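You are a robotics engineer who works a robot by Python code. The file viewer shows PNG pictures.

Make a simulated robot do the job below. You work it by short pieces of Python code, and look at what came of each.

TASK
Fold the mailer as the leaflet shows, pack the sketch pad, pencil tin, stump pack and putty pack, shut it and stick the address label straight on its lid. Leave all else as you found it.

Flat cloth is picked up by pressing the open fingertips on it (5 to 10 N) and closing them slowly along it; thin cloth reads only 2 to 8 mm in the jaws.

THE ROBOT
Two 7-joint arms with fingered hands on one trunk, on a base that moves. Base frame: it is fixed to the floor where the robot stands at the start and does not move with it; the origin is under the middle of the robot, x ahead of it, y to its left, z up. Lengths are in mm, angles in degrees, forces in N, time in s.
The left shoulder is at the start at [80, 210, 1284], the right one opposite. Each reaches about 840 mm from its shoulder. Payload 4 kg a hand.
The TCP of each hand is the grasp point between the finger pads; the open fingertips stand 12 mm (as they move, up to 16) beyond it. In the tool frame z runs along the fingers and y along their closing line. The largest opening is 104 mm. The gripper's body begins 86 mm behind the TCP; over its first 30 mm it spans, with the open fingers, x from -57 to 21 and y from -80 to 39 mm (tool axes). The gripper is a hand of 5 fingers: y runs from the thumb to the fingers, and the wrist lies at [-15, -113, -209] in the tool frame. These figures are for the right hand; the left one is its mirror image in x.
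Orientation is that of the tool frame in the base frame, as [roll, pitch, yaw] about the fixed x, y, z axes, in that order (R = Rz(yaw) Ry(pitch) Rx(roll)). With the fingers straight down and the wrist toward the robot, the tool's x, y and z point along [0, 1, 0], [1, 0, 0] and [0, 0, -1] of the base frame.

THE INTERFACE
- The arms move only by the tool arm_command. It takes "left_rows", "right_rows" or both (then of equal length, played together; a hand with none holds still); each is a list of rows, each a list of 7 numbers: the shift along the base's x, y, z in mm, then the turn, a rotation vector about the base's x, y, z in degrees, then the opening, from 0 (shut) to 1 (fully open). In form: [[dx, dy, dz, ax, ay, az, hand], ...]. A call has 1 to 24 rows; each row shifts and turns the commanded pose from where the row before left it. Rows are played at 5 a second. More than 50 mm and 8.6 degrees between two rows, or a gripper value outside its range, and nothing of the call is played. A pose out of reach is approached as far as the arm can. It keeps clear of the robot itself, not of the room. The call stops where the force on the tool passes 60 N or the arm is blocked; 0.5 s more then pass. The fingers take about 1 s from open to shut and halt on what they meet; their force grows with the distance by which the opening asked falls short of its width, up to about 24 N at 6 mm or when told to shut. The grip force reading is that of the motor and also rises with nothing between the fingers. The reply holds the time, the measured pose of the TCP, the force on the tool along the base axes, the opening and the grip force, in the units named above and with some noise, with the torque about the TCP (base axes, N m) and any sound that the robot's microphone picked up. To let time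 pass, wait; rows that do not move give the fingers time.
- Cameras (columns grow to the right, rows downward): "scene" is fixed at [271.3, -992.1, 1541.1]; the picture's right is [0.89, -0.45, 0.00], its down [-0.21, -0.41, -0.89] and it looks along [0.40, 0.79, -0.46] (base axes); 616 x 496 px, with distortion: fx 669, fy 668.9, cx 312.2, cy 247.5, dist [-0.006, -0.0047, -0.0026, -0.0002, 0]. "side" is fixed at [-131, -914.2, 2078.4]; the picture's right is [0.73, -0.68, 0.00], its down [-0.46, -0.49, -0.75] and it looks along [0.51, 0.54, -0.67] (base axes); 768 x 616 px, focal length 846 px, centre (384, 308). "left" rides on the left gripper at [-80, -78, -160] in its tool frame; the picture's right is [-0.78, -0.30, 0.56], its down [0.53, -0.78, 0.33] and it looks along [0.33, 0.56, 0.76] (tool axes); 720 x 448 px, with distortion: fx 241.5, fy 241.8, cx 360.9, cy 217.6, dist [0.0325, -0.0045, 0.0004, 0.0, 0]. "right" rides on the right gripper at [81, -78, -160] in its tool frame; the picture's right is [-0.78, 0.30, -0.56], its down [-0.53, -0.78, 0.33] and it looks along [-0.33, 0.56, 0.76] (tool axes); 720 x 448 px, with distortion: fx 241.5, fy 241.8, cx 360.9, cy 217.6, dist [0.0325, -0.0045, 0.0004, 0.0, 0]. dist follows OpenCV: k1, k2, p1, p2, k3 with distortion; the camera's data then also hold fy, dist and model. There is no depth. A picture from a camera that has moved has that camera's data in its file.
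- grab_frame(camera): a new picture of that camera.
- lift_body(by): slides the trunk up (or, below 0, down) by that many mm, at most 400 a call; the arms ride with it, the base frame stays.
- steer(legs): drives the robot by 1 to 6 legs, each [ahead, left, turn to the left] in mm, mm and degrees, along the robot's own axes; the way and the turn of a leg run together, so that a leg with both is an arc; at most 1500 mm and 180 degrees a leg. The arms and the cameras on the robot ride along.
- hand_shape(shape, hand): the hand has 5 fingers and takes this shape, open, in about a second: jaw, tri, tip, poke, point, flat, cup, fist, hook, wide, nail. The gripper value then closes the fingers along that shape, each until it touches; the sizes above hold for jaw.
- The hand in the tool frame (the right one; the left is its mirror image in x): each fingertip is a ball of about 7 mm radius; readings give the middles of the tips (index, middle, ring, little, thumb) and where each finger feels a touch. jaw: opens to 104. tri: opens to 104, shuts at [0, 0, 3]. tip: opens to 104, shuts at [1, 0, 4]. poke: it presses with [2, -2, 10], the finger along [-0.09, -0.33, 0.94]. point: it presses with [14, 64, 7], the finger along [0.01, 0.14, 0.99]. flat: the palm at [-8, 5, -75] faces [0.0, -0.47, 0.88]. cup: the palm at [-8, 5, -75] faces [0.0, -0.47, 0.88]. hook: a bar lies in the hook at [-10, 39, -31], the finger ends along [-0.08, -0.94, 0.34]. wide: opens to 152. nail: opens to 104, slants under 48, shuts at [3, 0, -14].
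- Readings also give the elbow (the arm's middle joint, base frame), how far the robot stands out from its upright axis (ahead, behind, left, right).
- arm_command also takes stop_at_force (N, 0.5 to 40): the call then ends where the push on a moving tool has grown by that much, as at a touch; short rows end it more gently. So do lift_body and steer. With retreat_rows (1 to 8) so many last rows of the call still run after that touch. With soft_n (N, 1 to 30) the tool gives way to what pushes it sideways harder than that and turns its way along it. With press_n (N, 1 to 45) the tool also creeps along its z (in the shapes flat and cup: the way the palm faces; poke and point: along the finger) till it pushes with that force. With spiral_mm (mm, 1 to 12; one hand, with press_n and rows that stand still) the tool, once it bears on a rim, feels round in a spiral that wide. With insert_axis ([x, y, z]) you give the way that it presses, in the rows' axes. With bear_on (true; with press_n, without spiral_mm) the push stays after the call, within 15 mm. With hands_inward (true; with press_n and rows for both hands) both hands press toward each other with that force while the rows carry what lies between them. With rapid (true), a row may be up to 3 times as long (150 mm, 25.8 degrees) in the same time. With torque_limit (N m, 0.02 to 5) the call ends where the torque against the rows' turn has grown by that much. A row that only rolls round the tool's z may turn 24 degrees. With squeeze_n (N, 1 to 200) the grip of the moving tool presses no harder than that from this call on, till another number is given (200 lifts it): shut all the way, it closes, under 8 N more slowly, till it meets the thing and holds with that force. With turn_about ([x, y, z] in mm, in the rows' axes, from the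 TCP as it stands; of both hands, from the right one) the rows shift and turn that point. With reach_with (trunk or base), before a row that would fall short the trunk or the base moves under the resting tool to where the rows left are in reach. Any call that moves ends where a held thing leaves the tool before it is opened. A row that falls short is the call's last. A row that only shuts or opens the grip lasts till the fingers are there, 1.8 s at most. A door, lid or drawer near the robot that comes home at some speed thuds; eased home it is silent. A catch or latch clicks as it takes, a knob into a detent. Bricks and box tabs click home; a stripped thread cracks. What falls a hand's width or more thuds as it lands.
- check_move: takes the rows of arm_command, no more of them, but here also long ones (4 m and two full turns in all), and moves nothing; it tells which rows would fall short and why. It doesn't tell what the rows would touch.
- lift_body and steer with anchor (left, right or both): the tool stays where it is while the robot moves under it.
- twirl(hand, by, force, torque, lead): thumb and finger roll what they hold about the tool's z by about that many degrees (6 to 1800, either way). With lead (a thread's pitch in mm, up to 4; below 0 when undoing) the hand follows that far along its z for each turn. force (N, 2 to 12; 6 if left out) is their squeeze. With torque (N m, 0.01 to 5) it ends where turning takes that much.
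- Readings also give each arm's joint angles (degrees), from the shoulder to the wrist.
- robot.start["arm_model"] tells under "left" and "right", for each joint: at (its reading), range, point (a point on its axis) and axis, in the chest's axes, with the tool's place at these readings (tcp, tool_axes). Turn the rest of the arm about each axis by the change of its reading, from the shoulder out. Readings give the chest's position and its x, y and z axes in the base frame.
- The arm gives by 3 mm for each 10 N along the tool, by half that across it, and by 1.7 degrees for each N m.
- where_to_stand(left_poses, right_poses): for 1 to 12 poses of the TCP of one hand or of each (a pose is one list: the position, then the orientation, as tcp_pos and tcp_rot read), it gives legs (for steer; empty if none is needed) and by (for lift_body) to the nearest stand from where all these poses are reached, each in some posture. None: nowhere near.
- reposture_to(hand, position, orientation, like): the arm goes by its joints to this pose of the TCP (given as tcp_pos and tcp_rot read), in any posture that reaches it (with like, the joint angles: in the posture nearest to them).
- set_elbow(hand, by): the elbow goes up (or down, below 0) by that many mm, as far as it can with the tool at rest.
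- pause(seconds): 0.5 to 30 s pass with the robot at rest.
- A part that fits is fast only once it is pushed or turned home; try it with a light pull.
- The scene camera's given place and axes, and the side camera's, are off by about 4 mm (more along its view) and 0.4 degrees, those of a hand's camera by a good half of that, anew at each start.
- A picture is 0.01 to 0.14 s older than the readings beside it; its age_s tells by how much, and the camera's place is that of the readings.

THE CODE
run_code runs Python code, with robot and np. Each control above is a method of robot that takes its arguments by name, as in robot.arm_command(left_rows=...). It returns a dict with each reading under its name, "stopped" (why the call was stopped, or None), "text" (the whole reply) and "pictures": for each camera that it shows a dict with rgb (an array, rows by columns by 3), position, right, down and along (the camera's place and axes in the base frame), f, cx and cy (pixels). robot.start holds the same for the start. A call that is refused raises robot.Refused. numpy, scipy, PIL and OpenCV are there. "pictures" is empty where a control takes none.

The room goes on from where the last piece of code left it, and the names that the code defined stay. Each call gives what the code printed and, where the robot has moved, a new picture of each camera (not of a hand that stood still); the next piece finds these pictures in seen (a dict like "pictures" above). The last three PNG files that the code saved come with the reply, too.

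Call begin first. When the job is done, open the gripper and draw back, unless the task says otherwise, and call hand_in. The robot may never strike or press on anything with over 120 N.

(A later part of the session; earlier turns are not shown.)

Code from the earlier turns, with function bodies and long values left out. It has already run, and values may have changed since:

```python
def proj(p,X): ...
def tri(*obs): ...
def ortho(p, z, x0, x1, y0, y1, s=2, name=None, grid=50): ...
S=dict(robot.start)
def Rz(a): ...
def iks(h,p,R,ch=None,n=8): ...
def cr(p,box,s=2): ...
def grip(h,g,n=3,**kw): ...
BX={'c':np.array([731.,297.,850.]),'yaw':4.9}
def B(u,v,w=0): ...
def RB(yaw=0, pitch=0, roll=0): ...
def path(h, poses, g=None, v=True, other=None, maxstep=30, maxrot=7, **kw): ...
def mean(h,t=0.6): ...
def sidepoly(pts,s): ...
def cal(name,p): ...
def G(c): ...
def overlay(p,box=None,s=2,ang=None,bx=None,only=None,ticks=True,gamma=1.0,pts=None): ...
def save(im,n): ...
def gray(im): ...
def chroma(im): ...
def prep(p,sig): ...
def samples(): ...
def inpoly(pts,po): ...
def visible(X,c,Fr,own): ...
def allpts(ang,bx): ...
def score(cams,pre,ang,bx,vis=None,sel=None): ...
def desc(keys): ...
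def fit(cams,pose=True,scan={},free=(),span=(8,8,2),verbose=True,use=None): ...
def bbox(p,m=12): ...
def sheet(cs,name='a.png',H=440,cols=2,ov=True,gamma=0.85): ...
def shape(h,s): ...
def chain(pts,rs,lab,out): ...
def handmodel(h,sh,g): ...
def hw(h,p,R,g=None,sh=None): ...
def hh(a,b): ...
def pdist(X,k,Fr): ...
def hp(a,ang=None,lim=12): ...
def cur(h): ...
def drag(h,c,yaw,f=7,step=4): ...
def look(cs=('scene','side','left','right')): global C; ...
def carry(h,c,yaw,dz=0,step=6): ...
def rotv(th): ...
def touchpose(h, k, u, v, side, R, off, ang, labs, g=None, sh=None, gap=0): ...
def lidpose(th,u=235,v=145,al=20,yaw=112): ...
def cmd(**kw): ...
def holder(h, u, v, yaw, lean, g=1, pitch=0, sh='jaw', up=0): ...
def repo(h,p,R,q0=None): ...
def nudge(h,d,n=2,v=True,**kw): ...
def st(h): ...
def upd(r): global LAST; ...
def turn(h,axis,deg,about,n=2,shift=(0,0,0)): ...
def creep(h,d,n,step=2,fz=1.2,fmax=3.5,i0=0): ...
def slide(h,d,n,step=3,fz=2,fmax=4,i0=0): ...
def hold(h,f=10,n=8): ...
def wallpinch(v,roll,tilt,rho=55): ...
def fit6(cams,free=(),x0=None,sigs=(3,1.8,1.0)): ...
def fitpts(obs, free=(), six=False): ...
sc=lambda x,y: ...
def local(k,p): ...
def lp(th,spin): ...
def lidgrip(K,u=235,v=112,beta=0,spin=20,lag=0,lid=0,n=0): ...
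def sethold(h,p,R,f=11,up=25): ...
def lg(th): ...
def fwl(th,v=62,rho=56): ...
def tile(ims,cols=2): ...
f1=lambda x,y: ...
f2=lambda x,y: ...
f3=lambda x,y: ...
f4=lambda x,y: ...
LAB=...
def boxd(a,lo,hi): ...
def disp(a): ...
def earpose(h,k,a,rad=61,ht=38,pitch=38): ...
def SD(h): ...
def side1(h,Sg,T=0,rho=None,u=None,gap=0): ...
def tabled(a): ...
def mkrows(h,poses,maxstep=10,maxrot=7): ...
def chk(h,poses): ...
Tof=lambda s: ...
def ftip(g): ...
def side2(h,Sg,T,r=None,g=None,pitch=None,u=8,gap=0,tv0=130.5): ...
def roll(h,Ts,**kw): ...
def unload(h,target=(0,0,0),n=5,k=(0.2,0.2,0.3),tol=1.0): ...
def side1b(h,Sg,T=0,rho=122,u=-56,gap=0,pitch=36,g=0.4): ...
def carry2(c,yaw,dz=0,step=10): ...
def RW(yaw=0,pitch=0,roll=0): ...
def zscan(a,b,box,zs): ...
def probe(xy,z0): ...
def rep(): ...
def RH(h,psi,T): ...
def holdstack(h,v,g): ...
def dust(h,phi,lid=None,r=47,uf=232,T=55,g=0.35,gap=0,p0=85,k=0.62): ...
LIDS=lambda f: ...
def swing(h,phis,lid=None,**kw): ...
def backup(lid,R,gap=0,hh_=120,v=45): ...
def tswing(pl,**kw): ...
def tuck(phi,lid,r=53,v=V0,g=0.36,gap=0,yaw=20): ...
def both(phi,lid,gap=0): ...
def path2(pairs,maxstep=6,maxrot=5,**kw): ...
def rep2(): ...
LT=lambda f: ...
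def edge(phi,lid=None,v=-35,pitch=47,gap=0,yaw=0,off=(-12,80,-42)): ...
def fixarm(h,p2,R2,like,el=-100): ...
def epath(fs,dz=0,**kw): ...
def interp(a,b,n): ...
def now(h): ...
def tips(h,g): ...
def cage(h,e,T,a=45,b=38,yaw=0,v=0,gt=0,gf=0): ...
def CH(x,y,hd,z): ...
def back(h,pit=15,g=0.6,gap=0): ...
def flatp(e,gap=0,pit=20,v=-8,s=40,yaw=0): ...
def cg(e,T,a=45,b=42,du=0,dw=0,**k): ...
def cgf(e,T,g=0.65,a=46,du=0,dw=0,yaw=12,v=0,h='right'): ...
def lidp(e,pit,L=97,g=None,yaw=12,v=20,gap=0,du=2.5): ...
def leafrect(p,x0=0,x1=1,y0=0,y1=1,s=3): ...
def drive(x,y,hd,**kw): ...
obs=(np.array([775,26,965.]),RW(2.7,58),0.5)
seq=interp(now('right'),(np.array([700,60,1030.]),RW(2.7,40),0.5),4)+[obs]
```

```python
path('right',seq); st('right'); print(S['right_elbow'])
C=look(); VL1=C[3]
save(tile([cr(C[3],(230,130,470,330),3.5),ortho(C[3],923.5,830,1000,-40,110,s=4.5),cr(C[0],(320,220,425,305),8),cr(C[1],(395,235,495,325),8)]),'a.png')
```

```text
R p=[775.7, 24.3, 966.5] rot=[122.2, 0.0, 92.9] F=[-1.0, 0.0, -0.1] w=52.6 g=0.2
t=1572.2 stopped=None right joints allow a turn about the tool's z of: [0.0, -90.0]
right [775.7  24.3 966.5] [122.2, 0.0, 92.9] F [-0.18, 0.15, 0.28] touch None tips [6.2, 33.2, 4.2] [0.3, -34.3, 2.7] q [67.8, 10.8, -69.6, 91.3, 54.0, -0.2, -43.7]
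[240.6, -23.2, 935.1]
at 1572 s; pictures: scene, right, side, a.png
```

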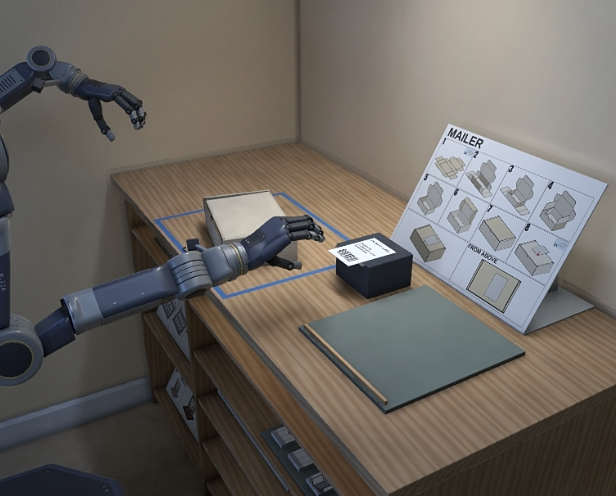

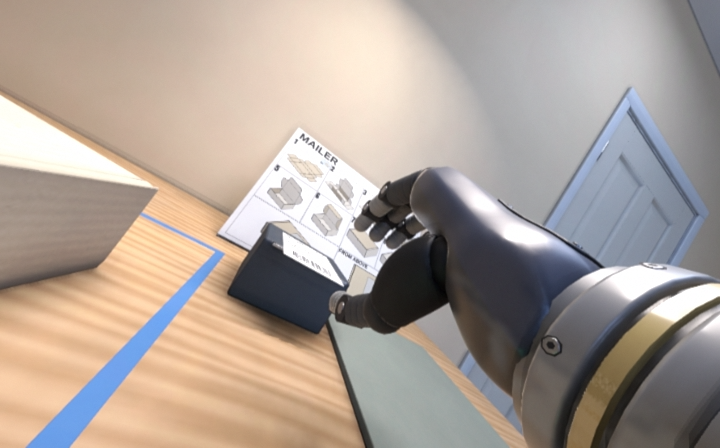

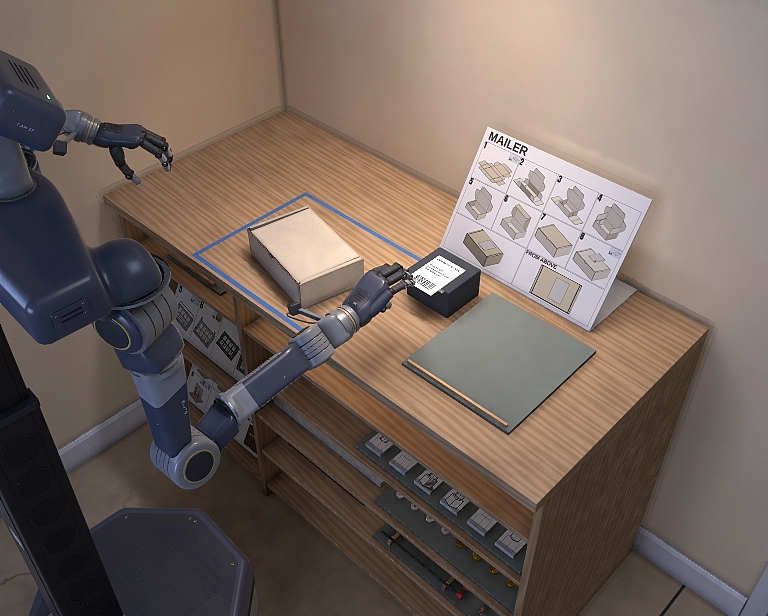

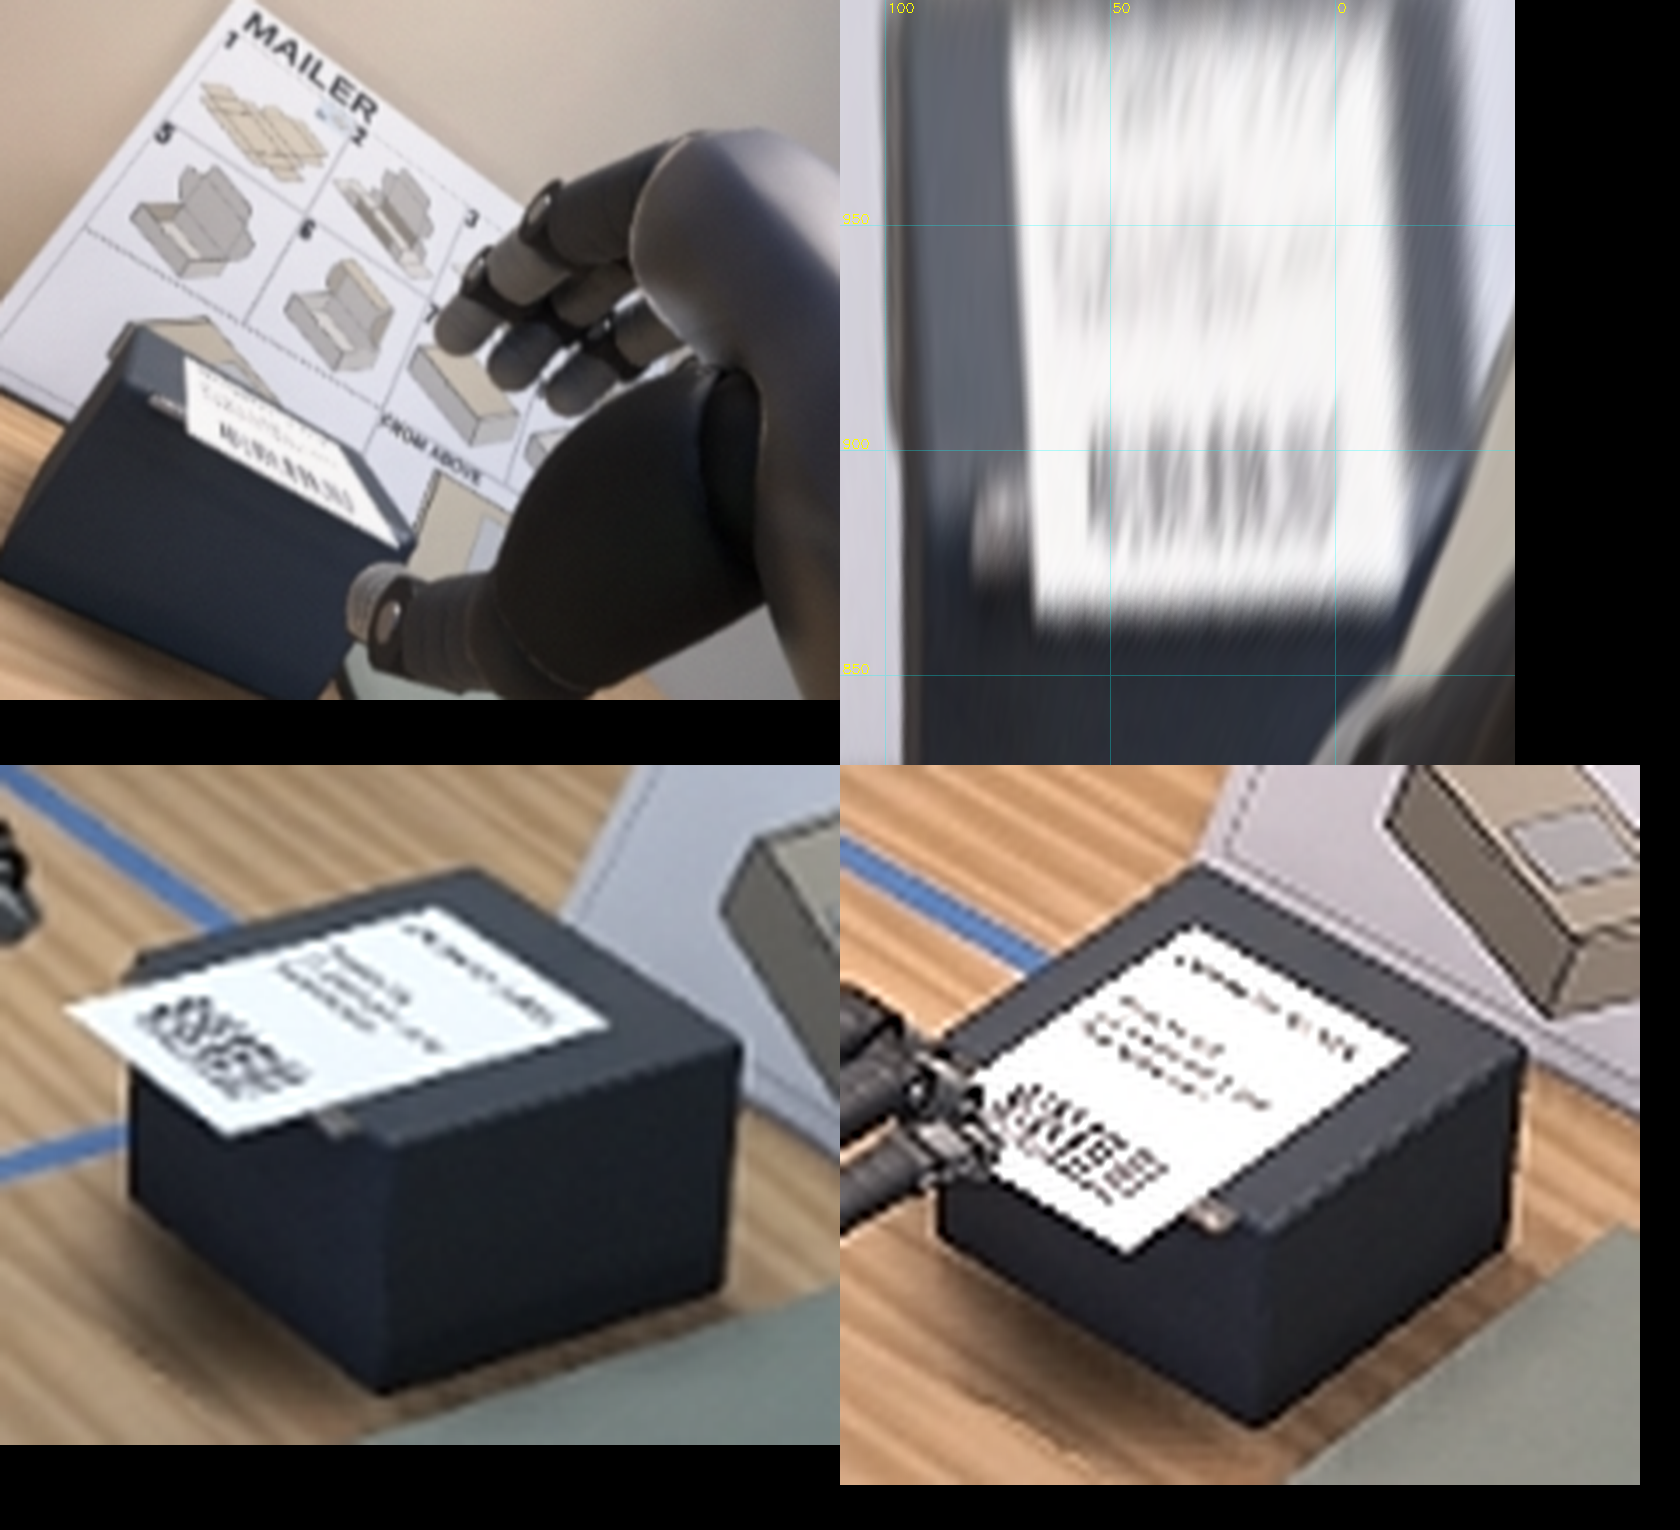

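```python
RL=RW(2.7,62); fw=Rz(2.7)@np.array([1.,0,0])
PG=np.array([866.5,32.0,926.8])
pre=(PG-45*fw,RL,0.32)
for s in ((PG-80*fw+[0,0,15],RL,0.32),pre,(PG,RL,0.32)):
    a=hw('right',*s,'jaw'); print(hp(a,lim=40),disp(a))
path('right',[(PG-75*fw+[0,0,12],RL,0.32),pre],maxstep=12)
print(S['right_elbow'])
path('right',[(PG-20*fw,RL,0.32),(PG,RL,0.32)],maxstep=6)
st('right')
C=look()
save(tile([cr(C[3],(260,150,440,310),4.5),cr(C[0],(300,215,425,305),7),cr(C[1],(385,235,495,325),8)]),'a.png')
```

```text
(52, 'middle')
table/wrist:27 (17, 'middle')
table/wrist:27 (-8, 'thumb')
R p=[822.8, 31.0, 924.5] rot=[118.1, -0.2, 92.3] F=[0.3, 0.1, 0.5] w=33.3 g=0.0
t=1573.9 stopped=None right joints allow a turn about the tool's z of: [310.0, -290.0]
[296.3, -74.5, 956.3]
R p=[865.1, 31.7, 927.2] rot=[117.5, -0.1, 93.0] F=[-0.4, -0.1, -0.1] w=33.4 g=0.0
t=1576.0 stopped=None right joints allow a turn about the tool's z of: [310.0, -300.0]
right [865.1  31.7 927.2] [117.5, -0.1, 93.0] F [-0.18, 0.15, 0.28] touch None tips [6.0, 24.3, 4.0] [-0.5, -23.7, 2.6] q [42.1, 32.7, -68.5, 62.0, 61.4, 25.7, -29.9]
at 1576 s; pictures: scene, right, side, a.png
```

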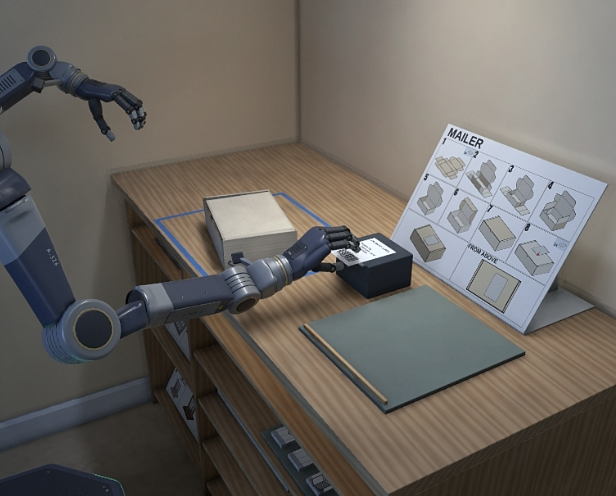

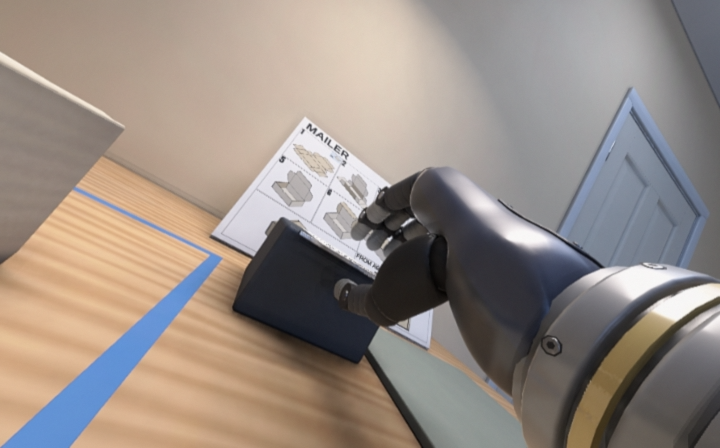

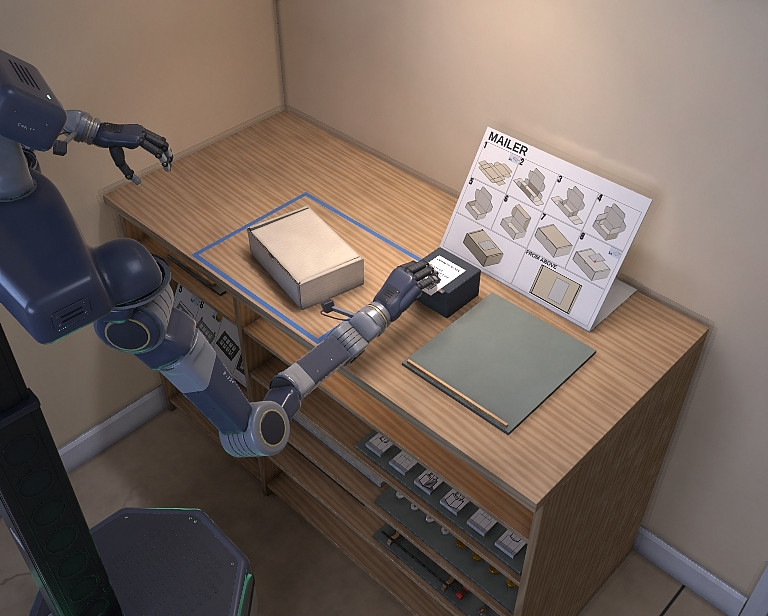

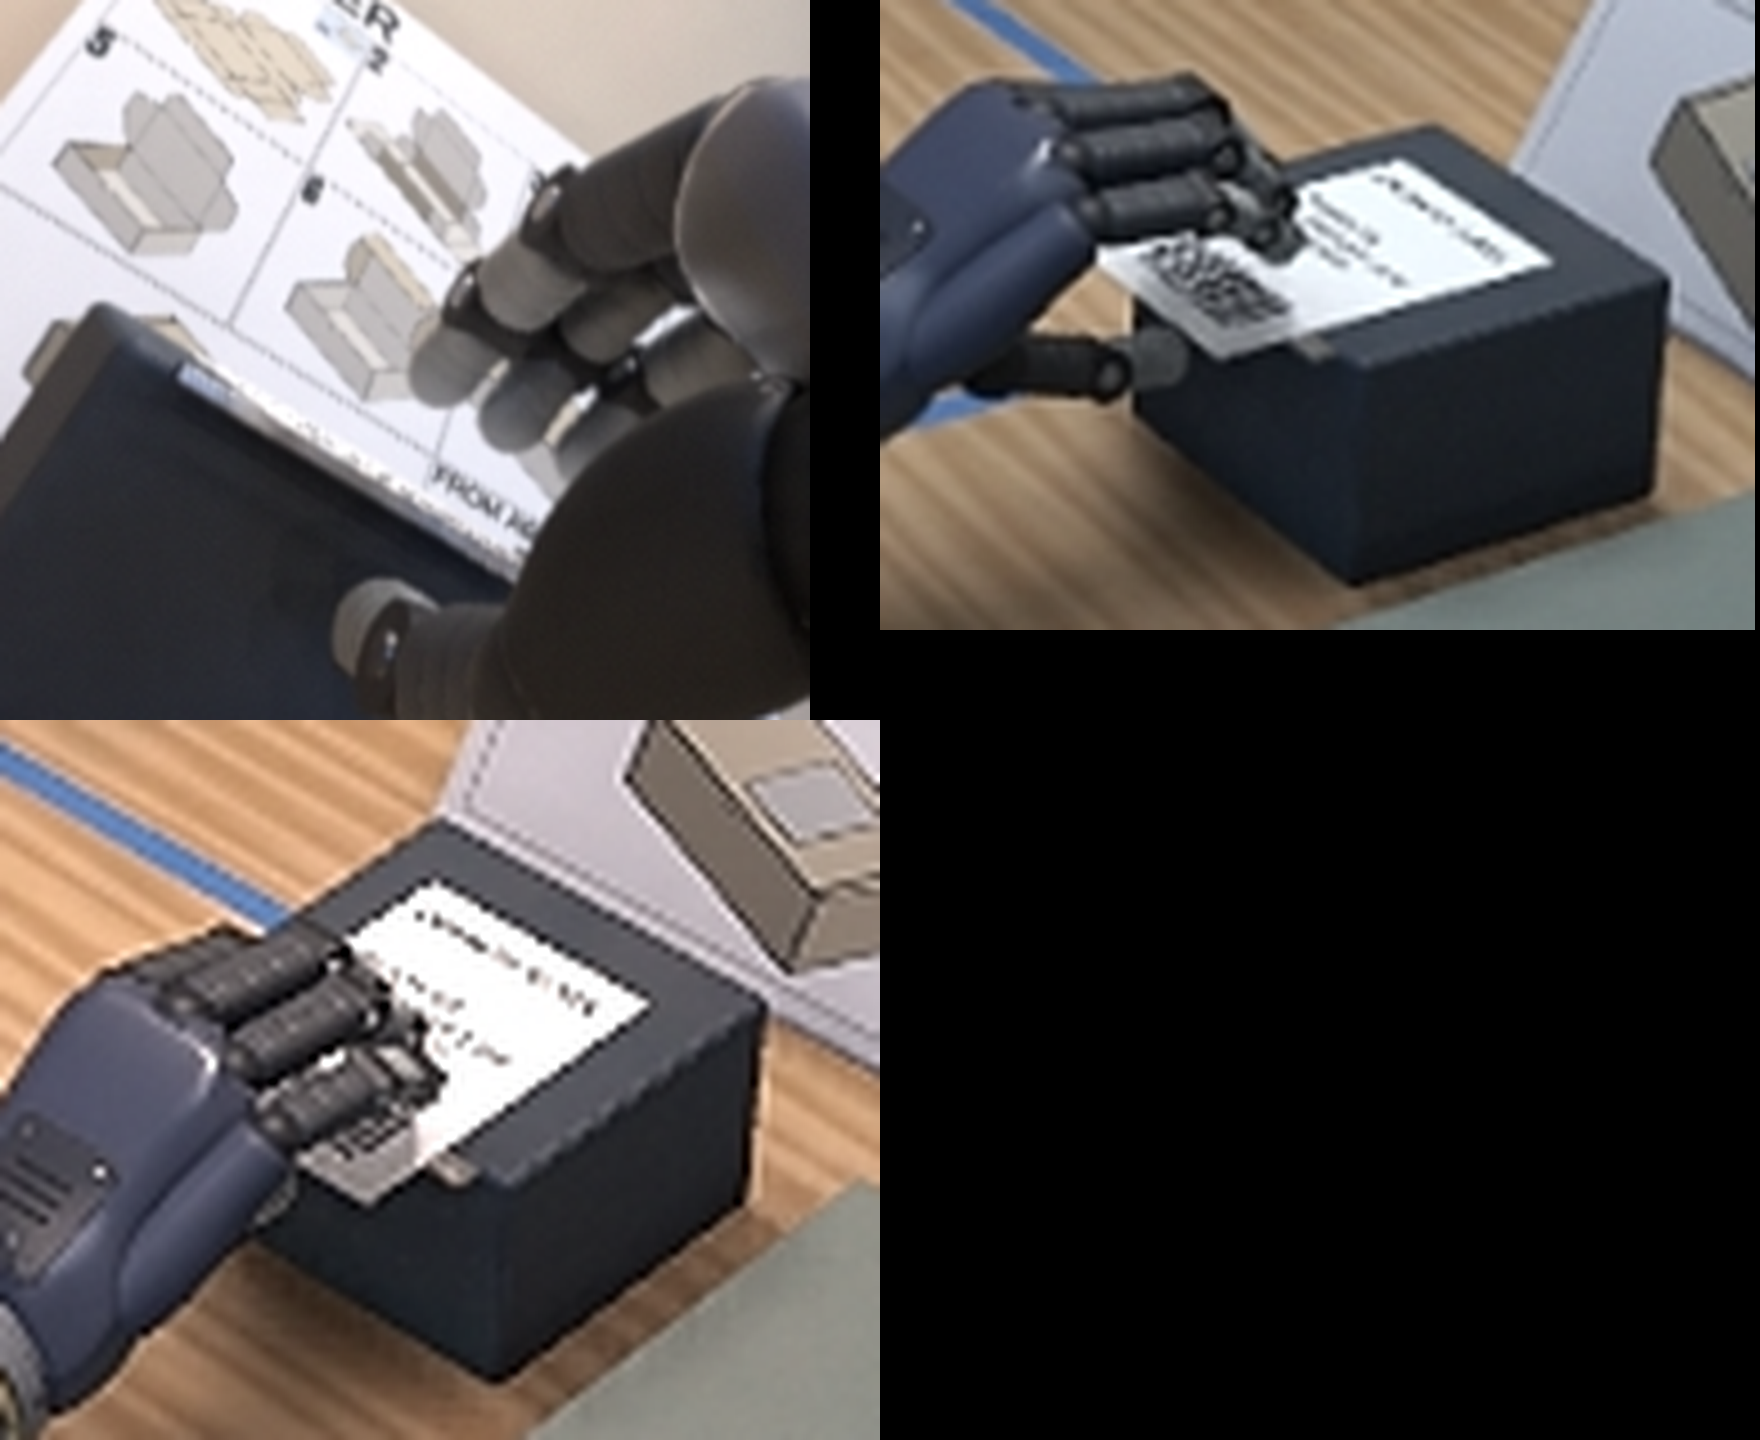

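```python
print(tri((C[3],(299.6,234.7)),(VL1,(283.4,253.4)),(C[0],(320+65/8,220+(1010-765)/8))))
for z in (922,923.5,925,926.5):
    print(z,np.round(proj(C[3],np.array([[850.4,68.3,z],[852,30,z]])),1).tolist())
grip('right',0.15,n=3,squeeze_n=10); st('right')
print(mean('right'))
```

```text
(array([856. ,  74. , 923.2]), [8.6, 7.4, 3.6])
922 [[316.6, 249.2], [360.2, 274.9]]
923.5 [[317.8, 247.3], [361.3, 273.1]]
925 [[319.0, 245.4], [362.3, 271.3]]
926.5 [[320.2, 243.5], [363.4, 269.5]]
right [864.9  31.9 927.1] [117.5, -0.1, 93.0] F [0.12, -0.03, -0.02] touch None tips [6.1, 13.9, 3.7] [-0.4, -15.7, 2.7] q [42.2, 32.7, -68.6, 62.1, 61.4, 25.7, -30.0]
[-0.05, 0.04, 0.21]
at 1578 s; pictures: scene, right, side
```

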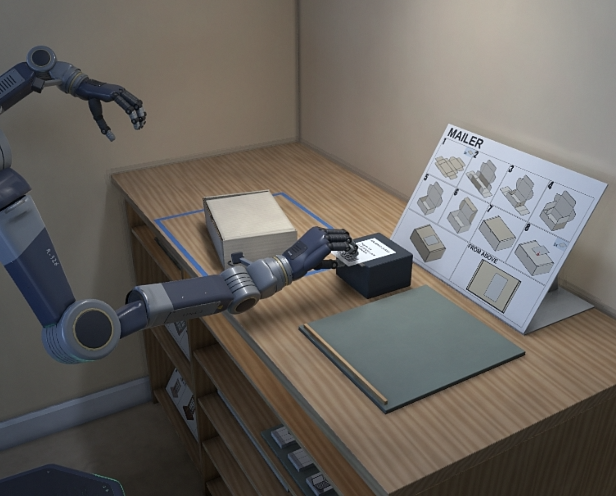

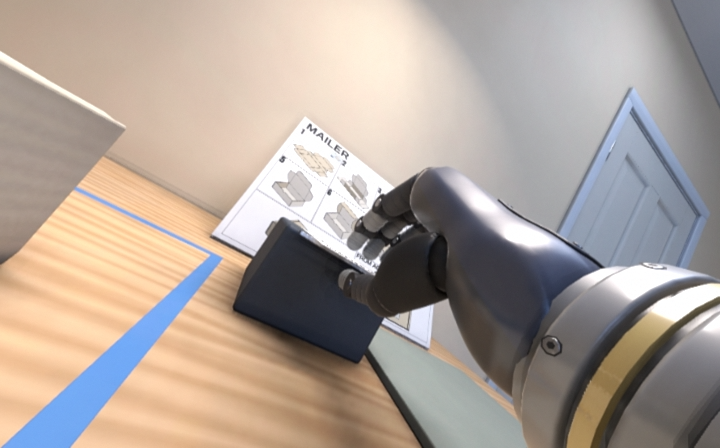

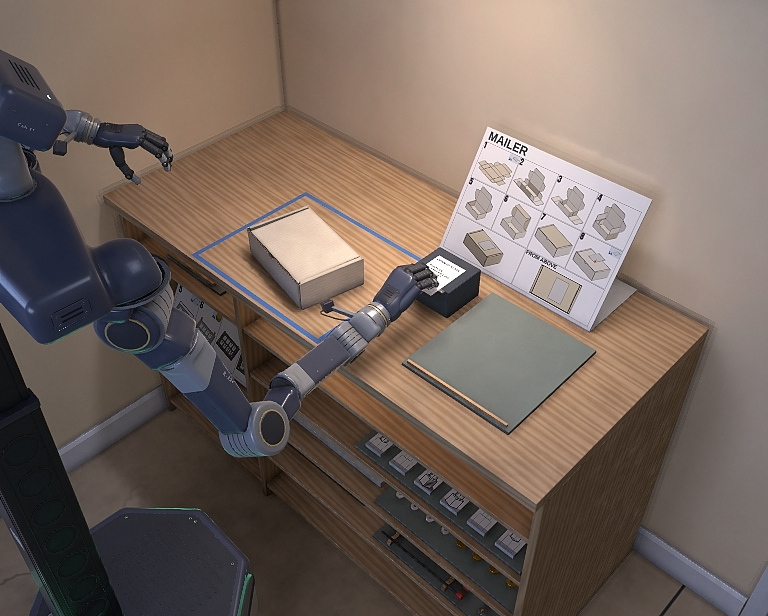

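```python
import cv2
def draw(p,polys,box,s,cols=((255,0,0),(0,255,0),(0,128,255))):
    im=np.ascontiguousarray(np.asarray(cr(p,box,s)).copy())
    for P_,c in zip(polys,cols):
        P_=np.asarray(P_); pts=np.concatenate([np.linspace(P_[i],P_[(i+1)%len(P_)],12) for i in range(len(P_))])
        uv=(np.asarray(proj(p,pts))[:,:2]-box[:2]+0.5)*s
        cv2.polylines(im,[np.round(uv).astype(np.int32)],True,c,1,cv2.LINE_AA)
    return im
LQ=np.array([LAB[k][0] for k in ('fl','fr','br','bl')])
C=look()
save(tile([draw(C[3],[LQ],np.array((280,190,410,310)),6),draw(VL1,[LQ],np.array((260,210,380,310)),6)]),'a.png')
```

```text
at 1578 s; pictures: a.png
```

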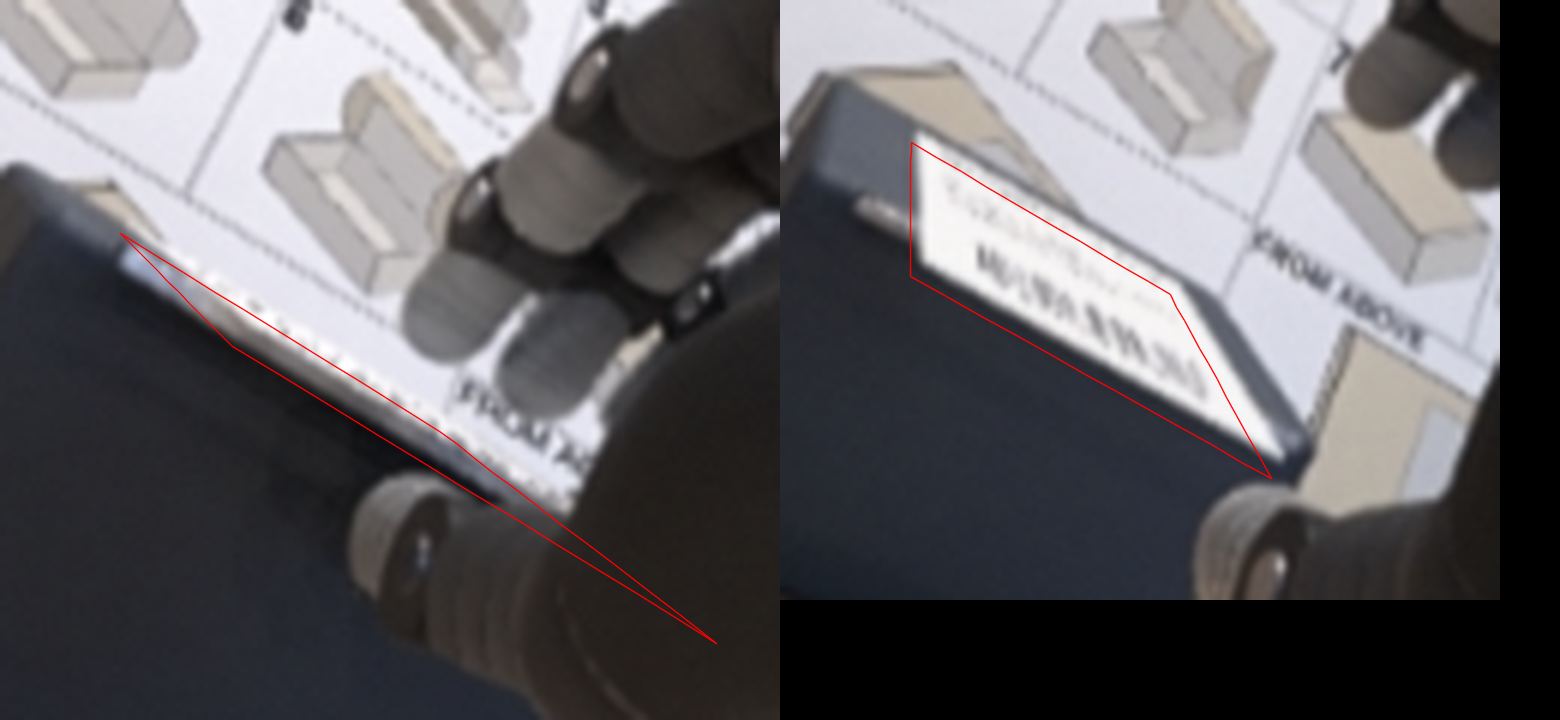

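```python
PG=np.array([868.0,32.0,927.3])
path('right',[(PG,RL,0.15)],maxstep=2)
grip('right',0.0,n=4,squeeze_n=10); st('right')
print(mean('right'),S['right_torque'],S['right_gripper_width'],S['right_gripper_force'],S['right_fingertips'],LAST.get('right_touch'),LAST.get('heard'))
C=look()
save(tile([draw(C[3],[LQ+[0,0,1.4]],np.array((280,190,410,310)),6),cr(C[0],(300,215,425,305),7),cr(C[1],(385,235,495,325),8)]),'a.png')
```

```text
R p=[866.8, 31.4, 927.2] rot=[118.3, 0.0, 92.9] F=[-0.4, 0.3, 0.1] w=14.6 g=0.2
t=1578.8 stopped=None right joints allow a turn about the tool's z of: [310.0, -300.0]
right [867.8  32.3 930. ] [117.9, 0.2, 93.0] F [-0.11, -0.16, 1.26] touch [[7.1, 4.1, 6.5], [-13.3, 4.0, 8.2], [-28.7, 1.0, 3.0], None, [0.3, -6.3, -11.1]] tips [5.6, 8.2, 3.6] [-0.2, -5.2, 2.9] q [41.4, 33.1, -67.9, 61.6, 61.8, 25.2, -30.4]
[-0.06, -0.47, 2.48] [-0.08, -0.24, 0.03] 0.1 10.1 [[5.6, 8.2, 3.6], [-10.7, 7.8, 4.2], [-28.6, 4.7, 0.9], [-43.4, 5.5, -11.7], [-0.2, -5.2, 2.9]] [[7.3, 4.2, 6.5], [-13.6, 3.9, 8.0], [-27.6, 0.9, 2.8], None, [0.0, -5.3, -11.2]] None
at 1581 s; pictures: scene, right, side, a.png
```

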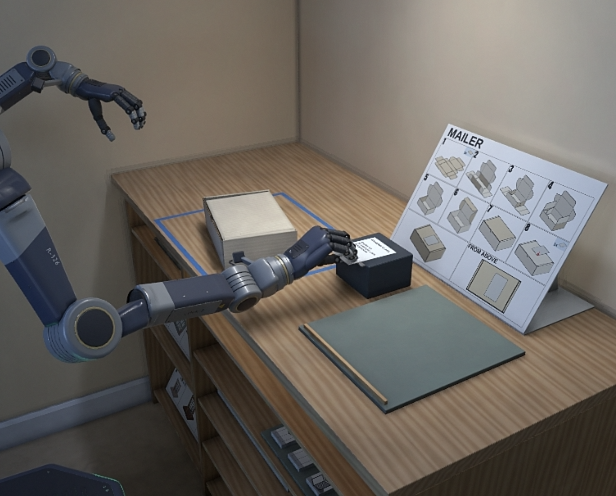

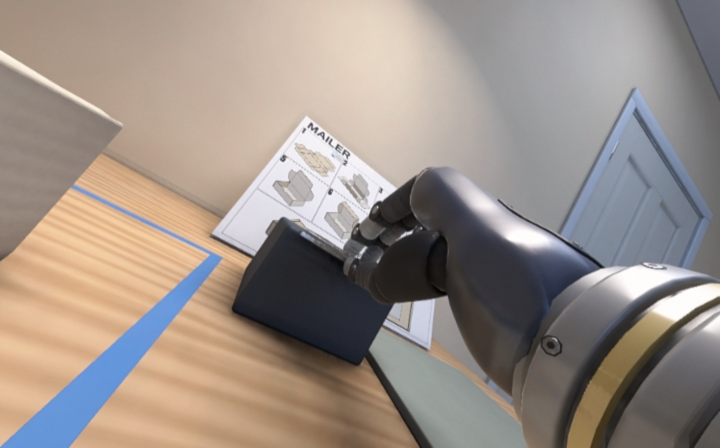

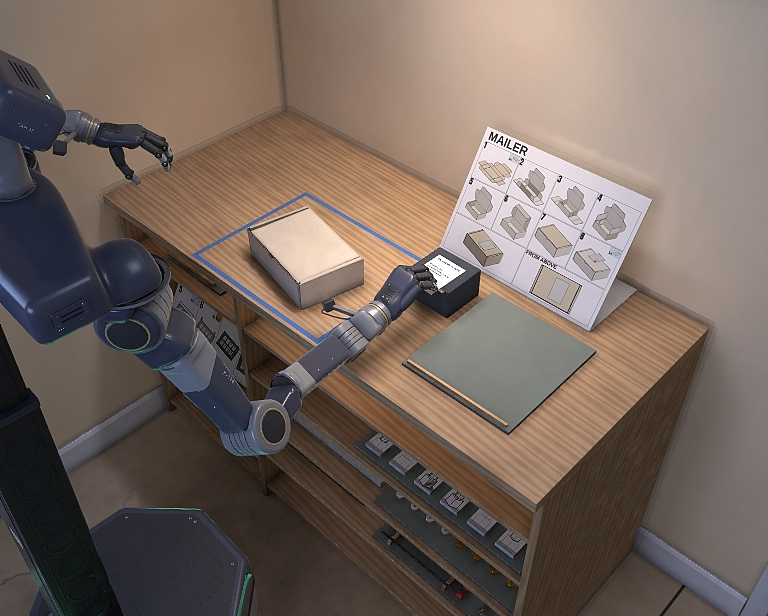

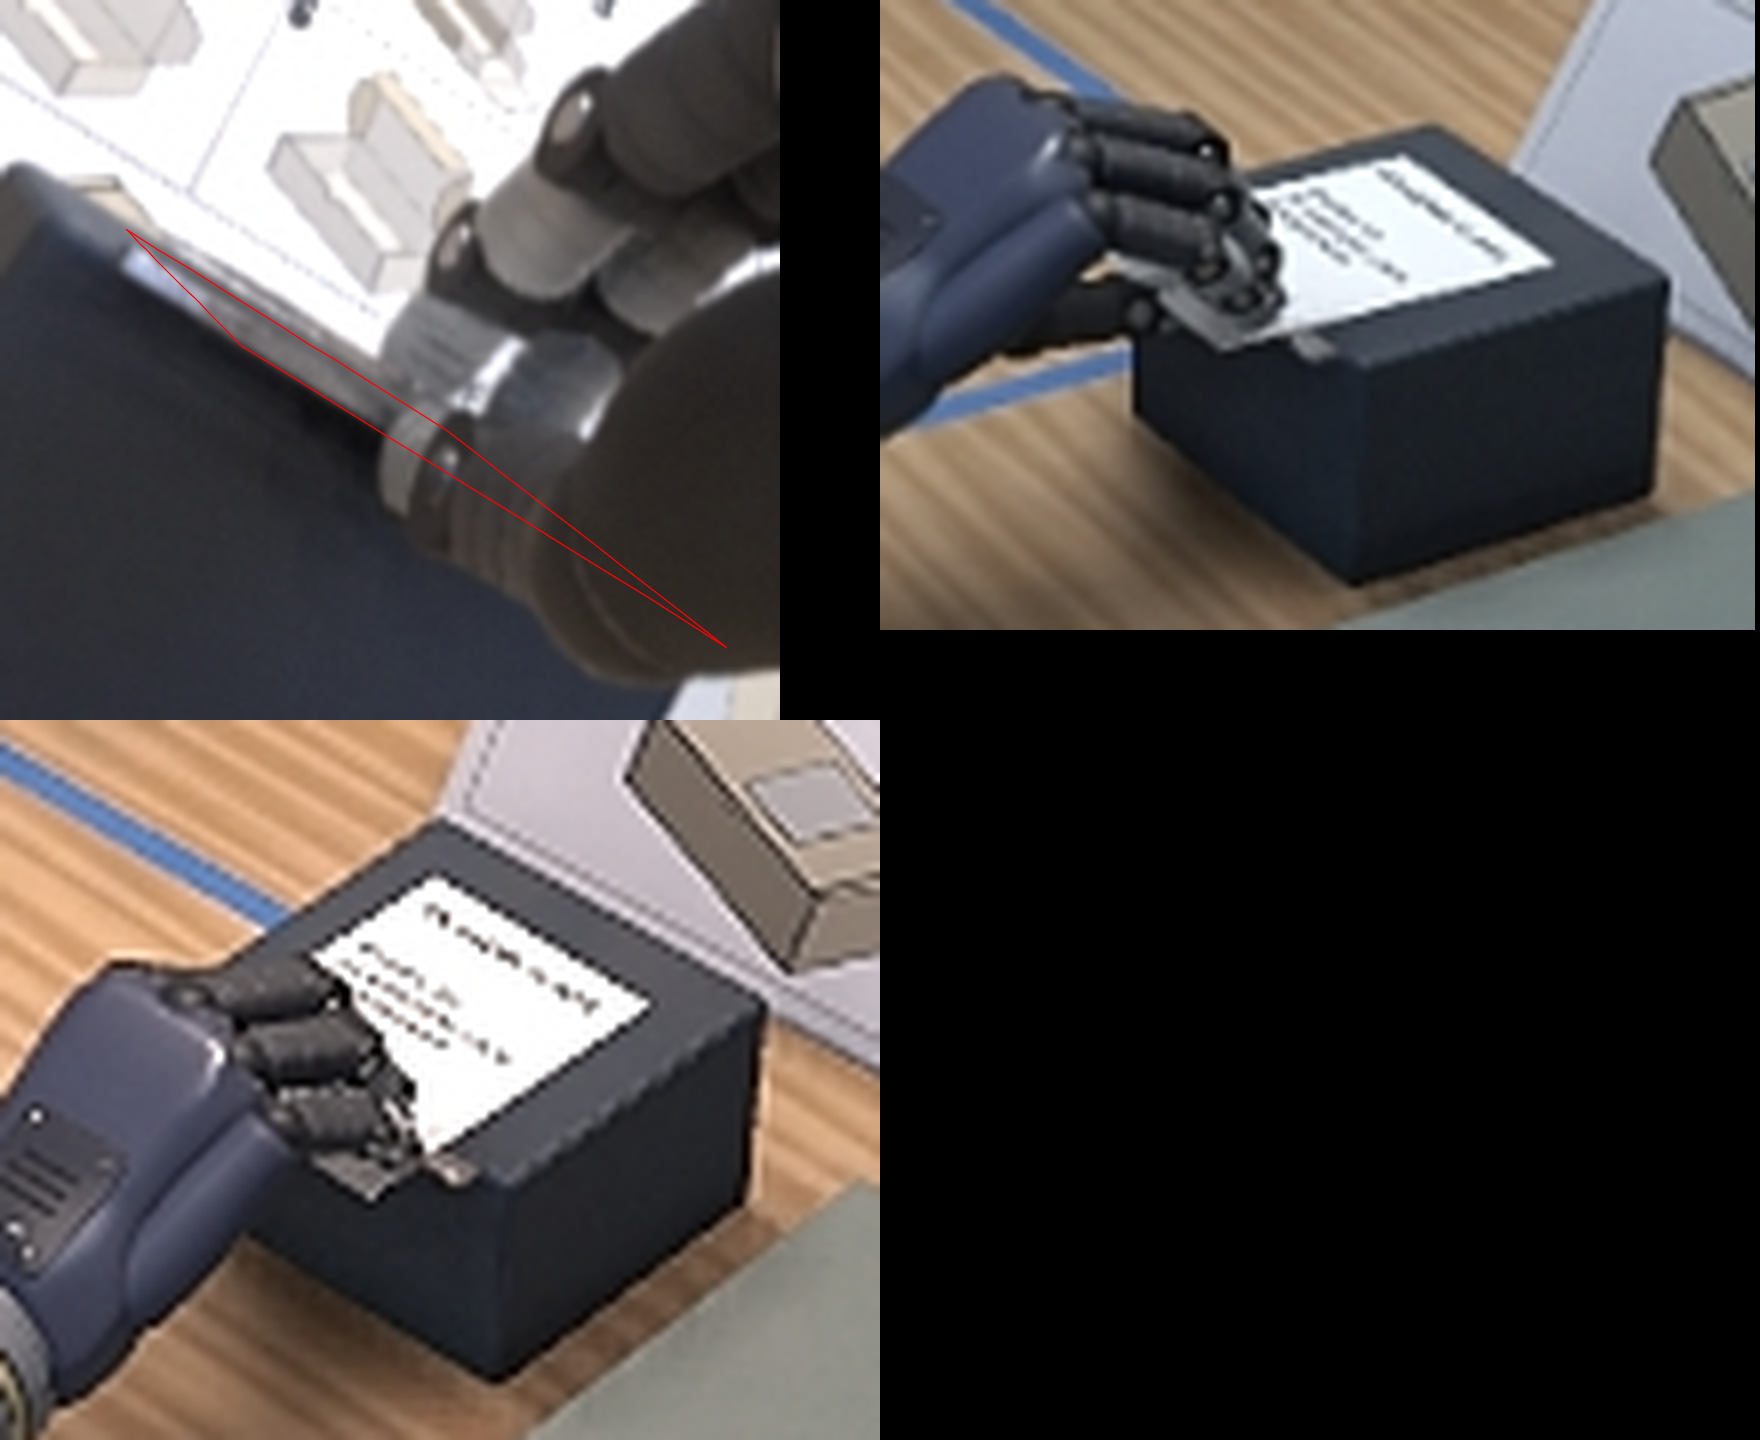

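```python
for dz in (6,12,20,30):
    path('right',[(PG+[0,0,dz],RL,0.0)],maxstep=3,v=False); print(dz,mean('right'),S['right_torque'],S['right_gripper_width'],LAST.get('right_touch'),LAST.get('heard'))
C=look()
save(tile([cr(C[3],(260,190,410,320),5.5),cr(C[0],(300,205,425,305),7),cr(C[1],(385,225,495,325),7)]),'a.png')
```

```text
6 [-0.77, 0.08, 1.6] [-0.05, -0.18, 0.03] 0.1 [[6.4, 3.7, 6.0], [-9.7, 2.5, 6.8], [-26.9, 1.2, 2.9], None, [0.2, -4.8, -7.8]] None
12 [-0.46, 0.33, 1.4] [-0.01, -0.11, 0.04] 0.1 [[7.1, 2.4, 5.5], [-10.1, 1.0, 5.5], [-27.2, -0.9, 1.7], None, [0.4, -3.2, -4.6]] None
20 [0.0, -0.47, 0.41] [0.01, -0.02, 0.02] 0.1 [[7.4, 2.1, 5.4], [-10.3, 0.4, 4.6], [-27.1, -2.8, 0.3], None, [0.2, -1.2, 0.5]] None
30 [-0.1, 0.19, -0.16] [0.02, -0.02, 0.01] 0.1 [[6.2, 0.2, 5.1], [-9.9, -0.2, 4.4], [-26.5, -3.3, 0.7], None, [0.0, 0.4, 1.9]] None
at 1587 s; pictures: scene, right, side, a.png
```

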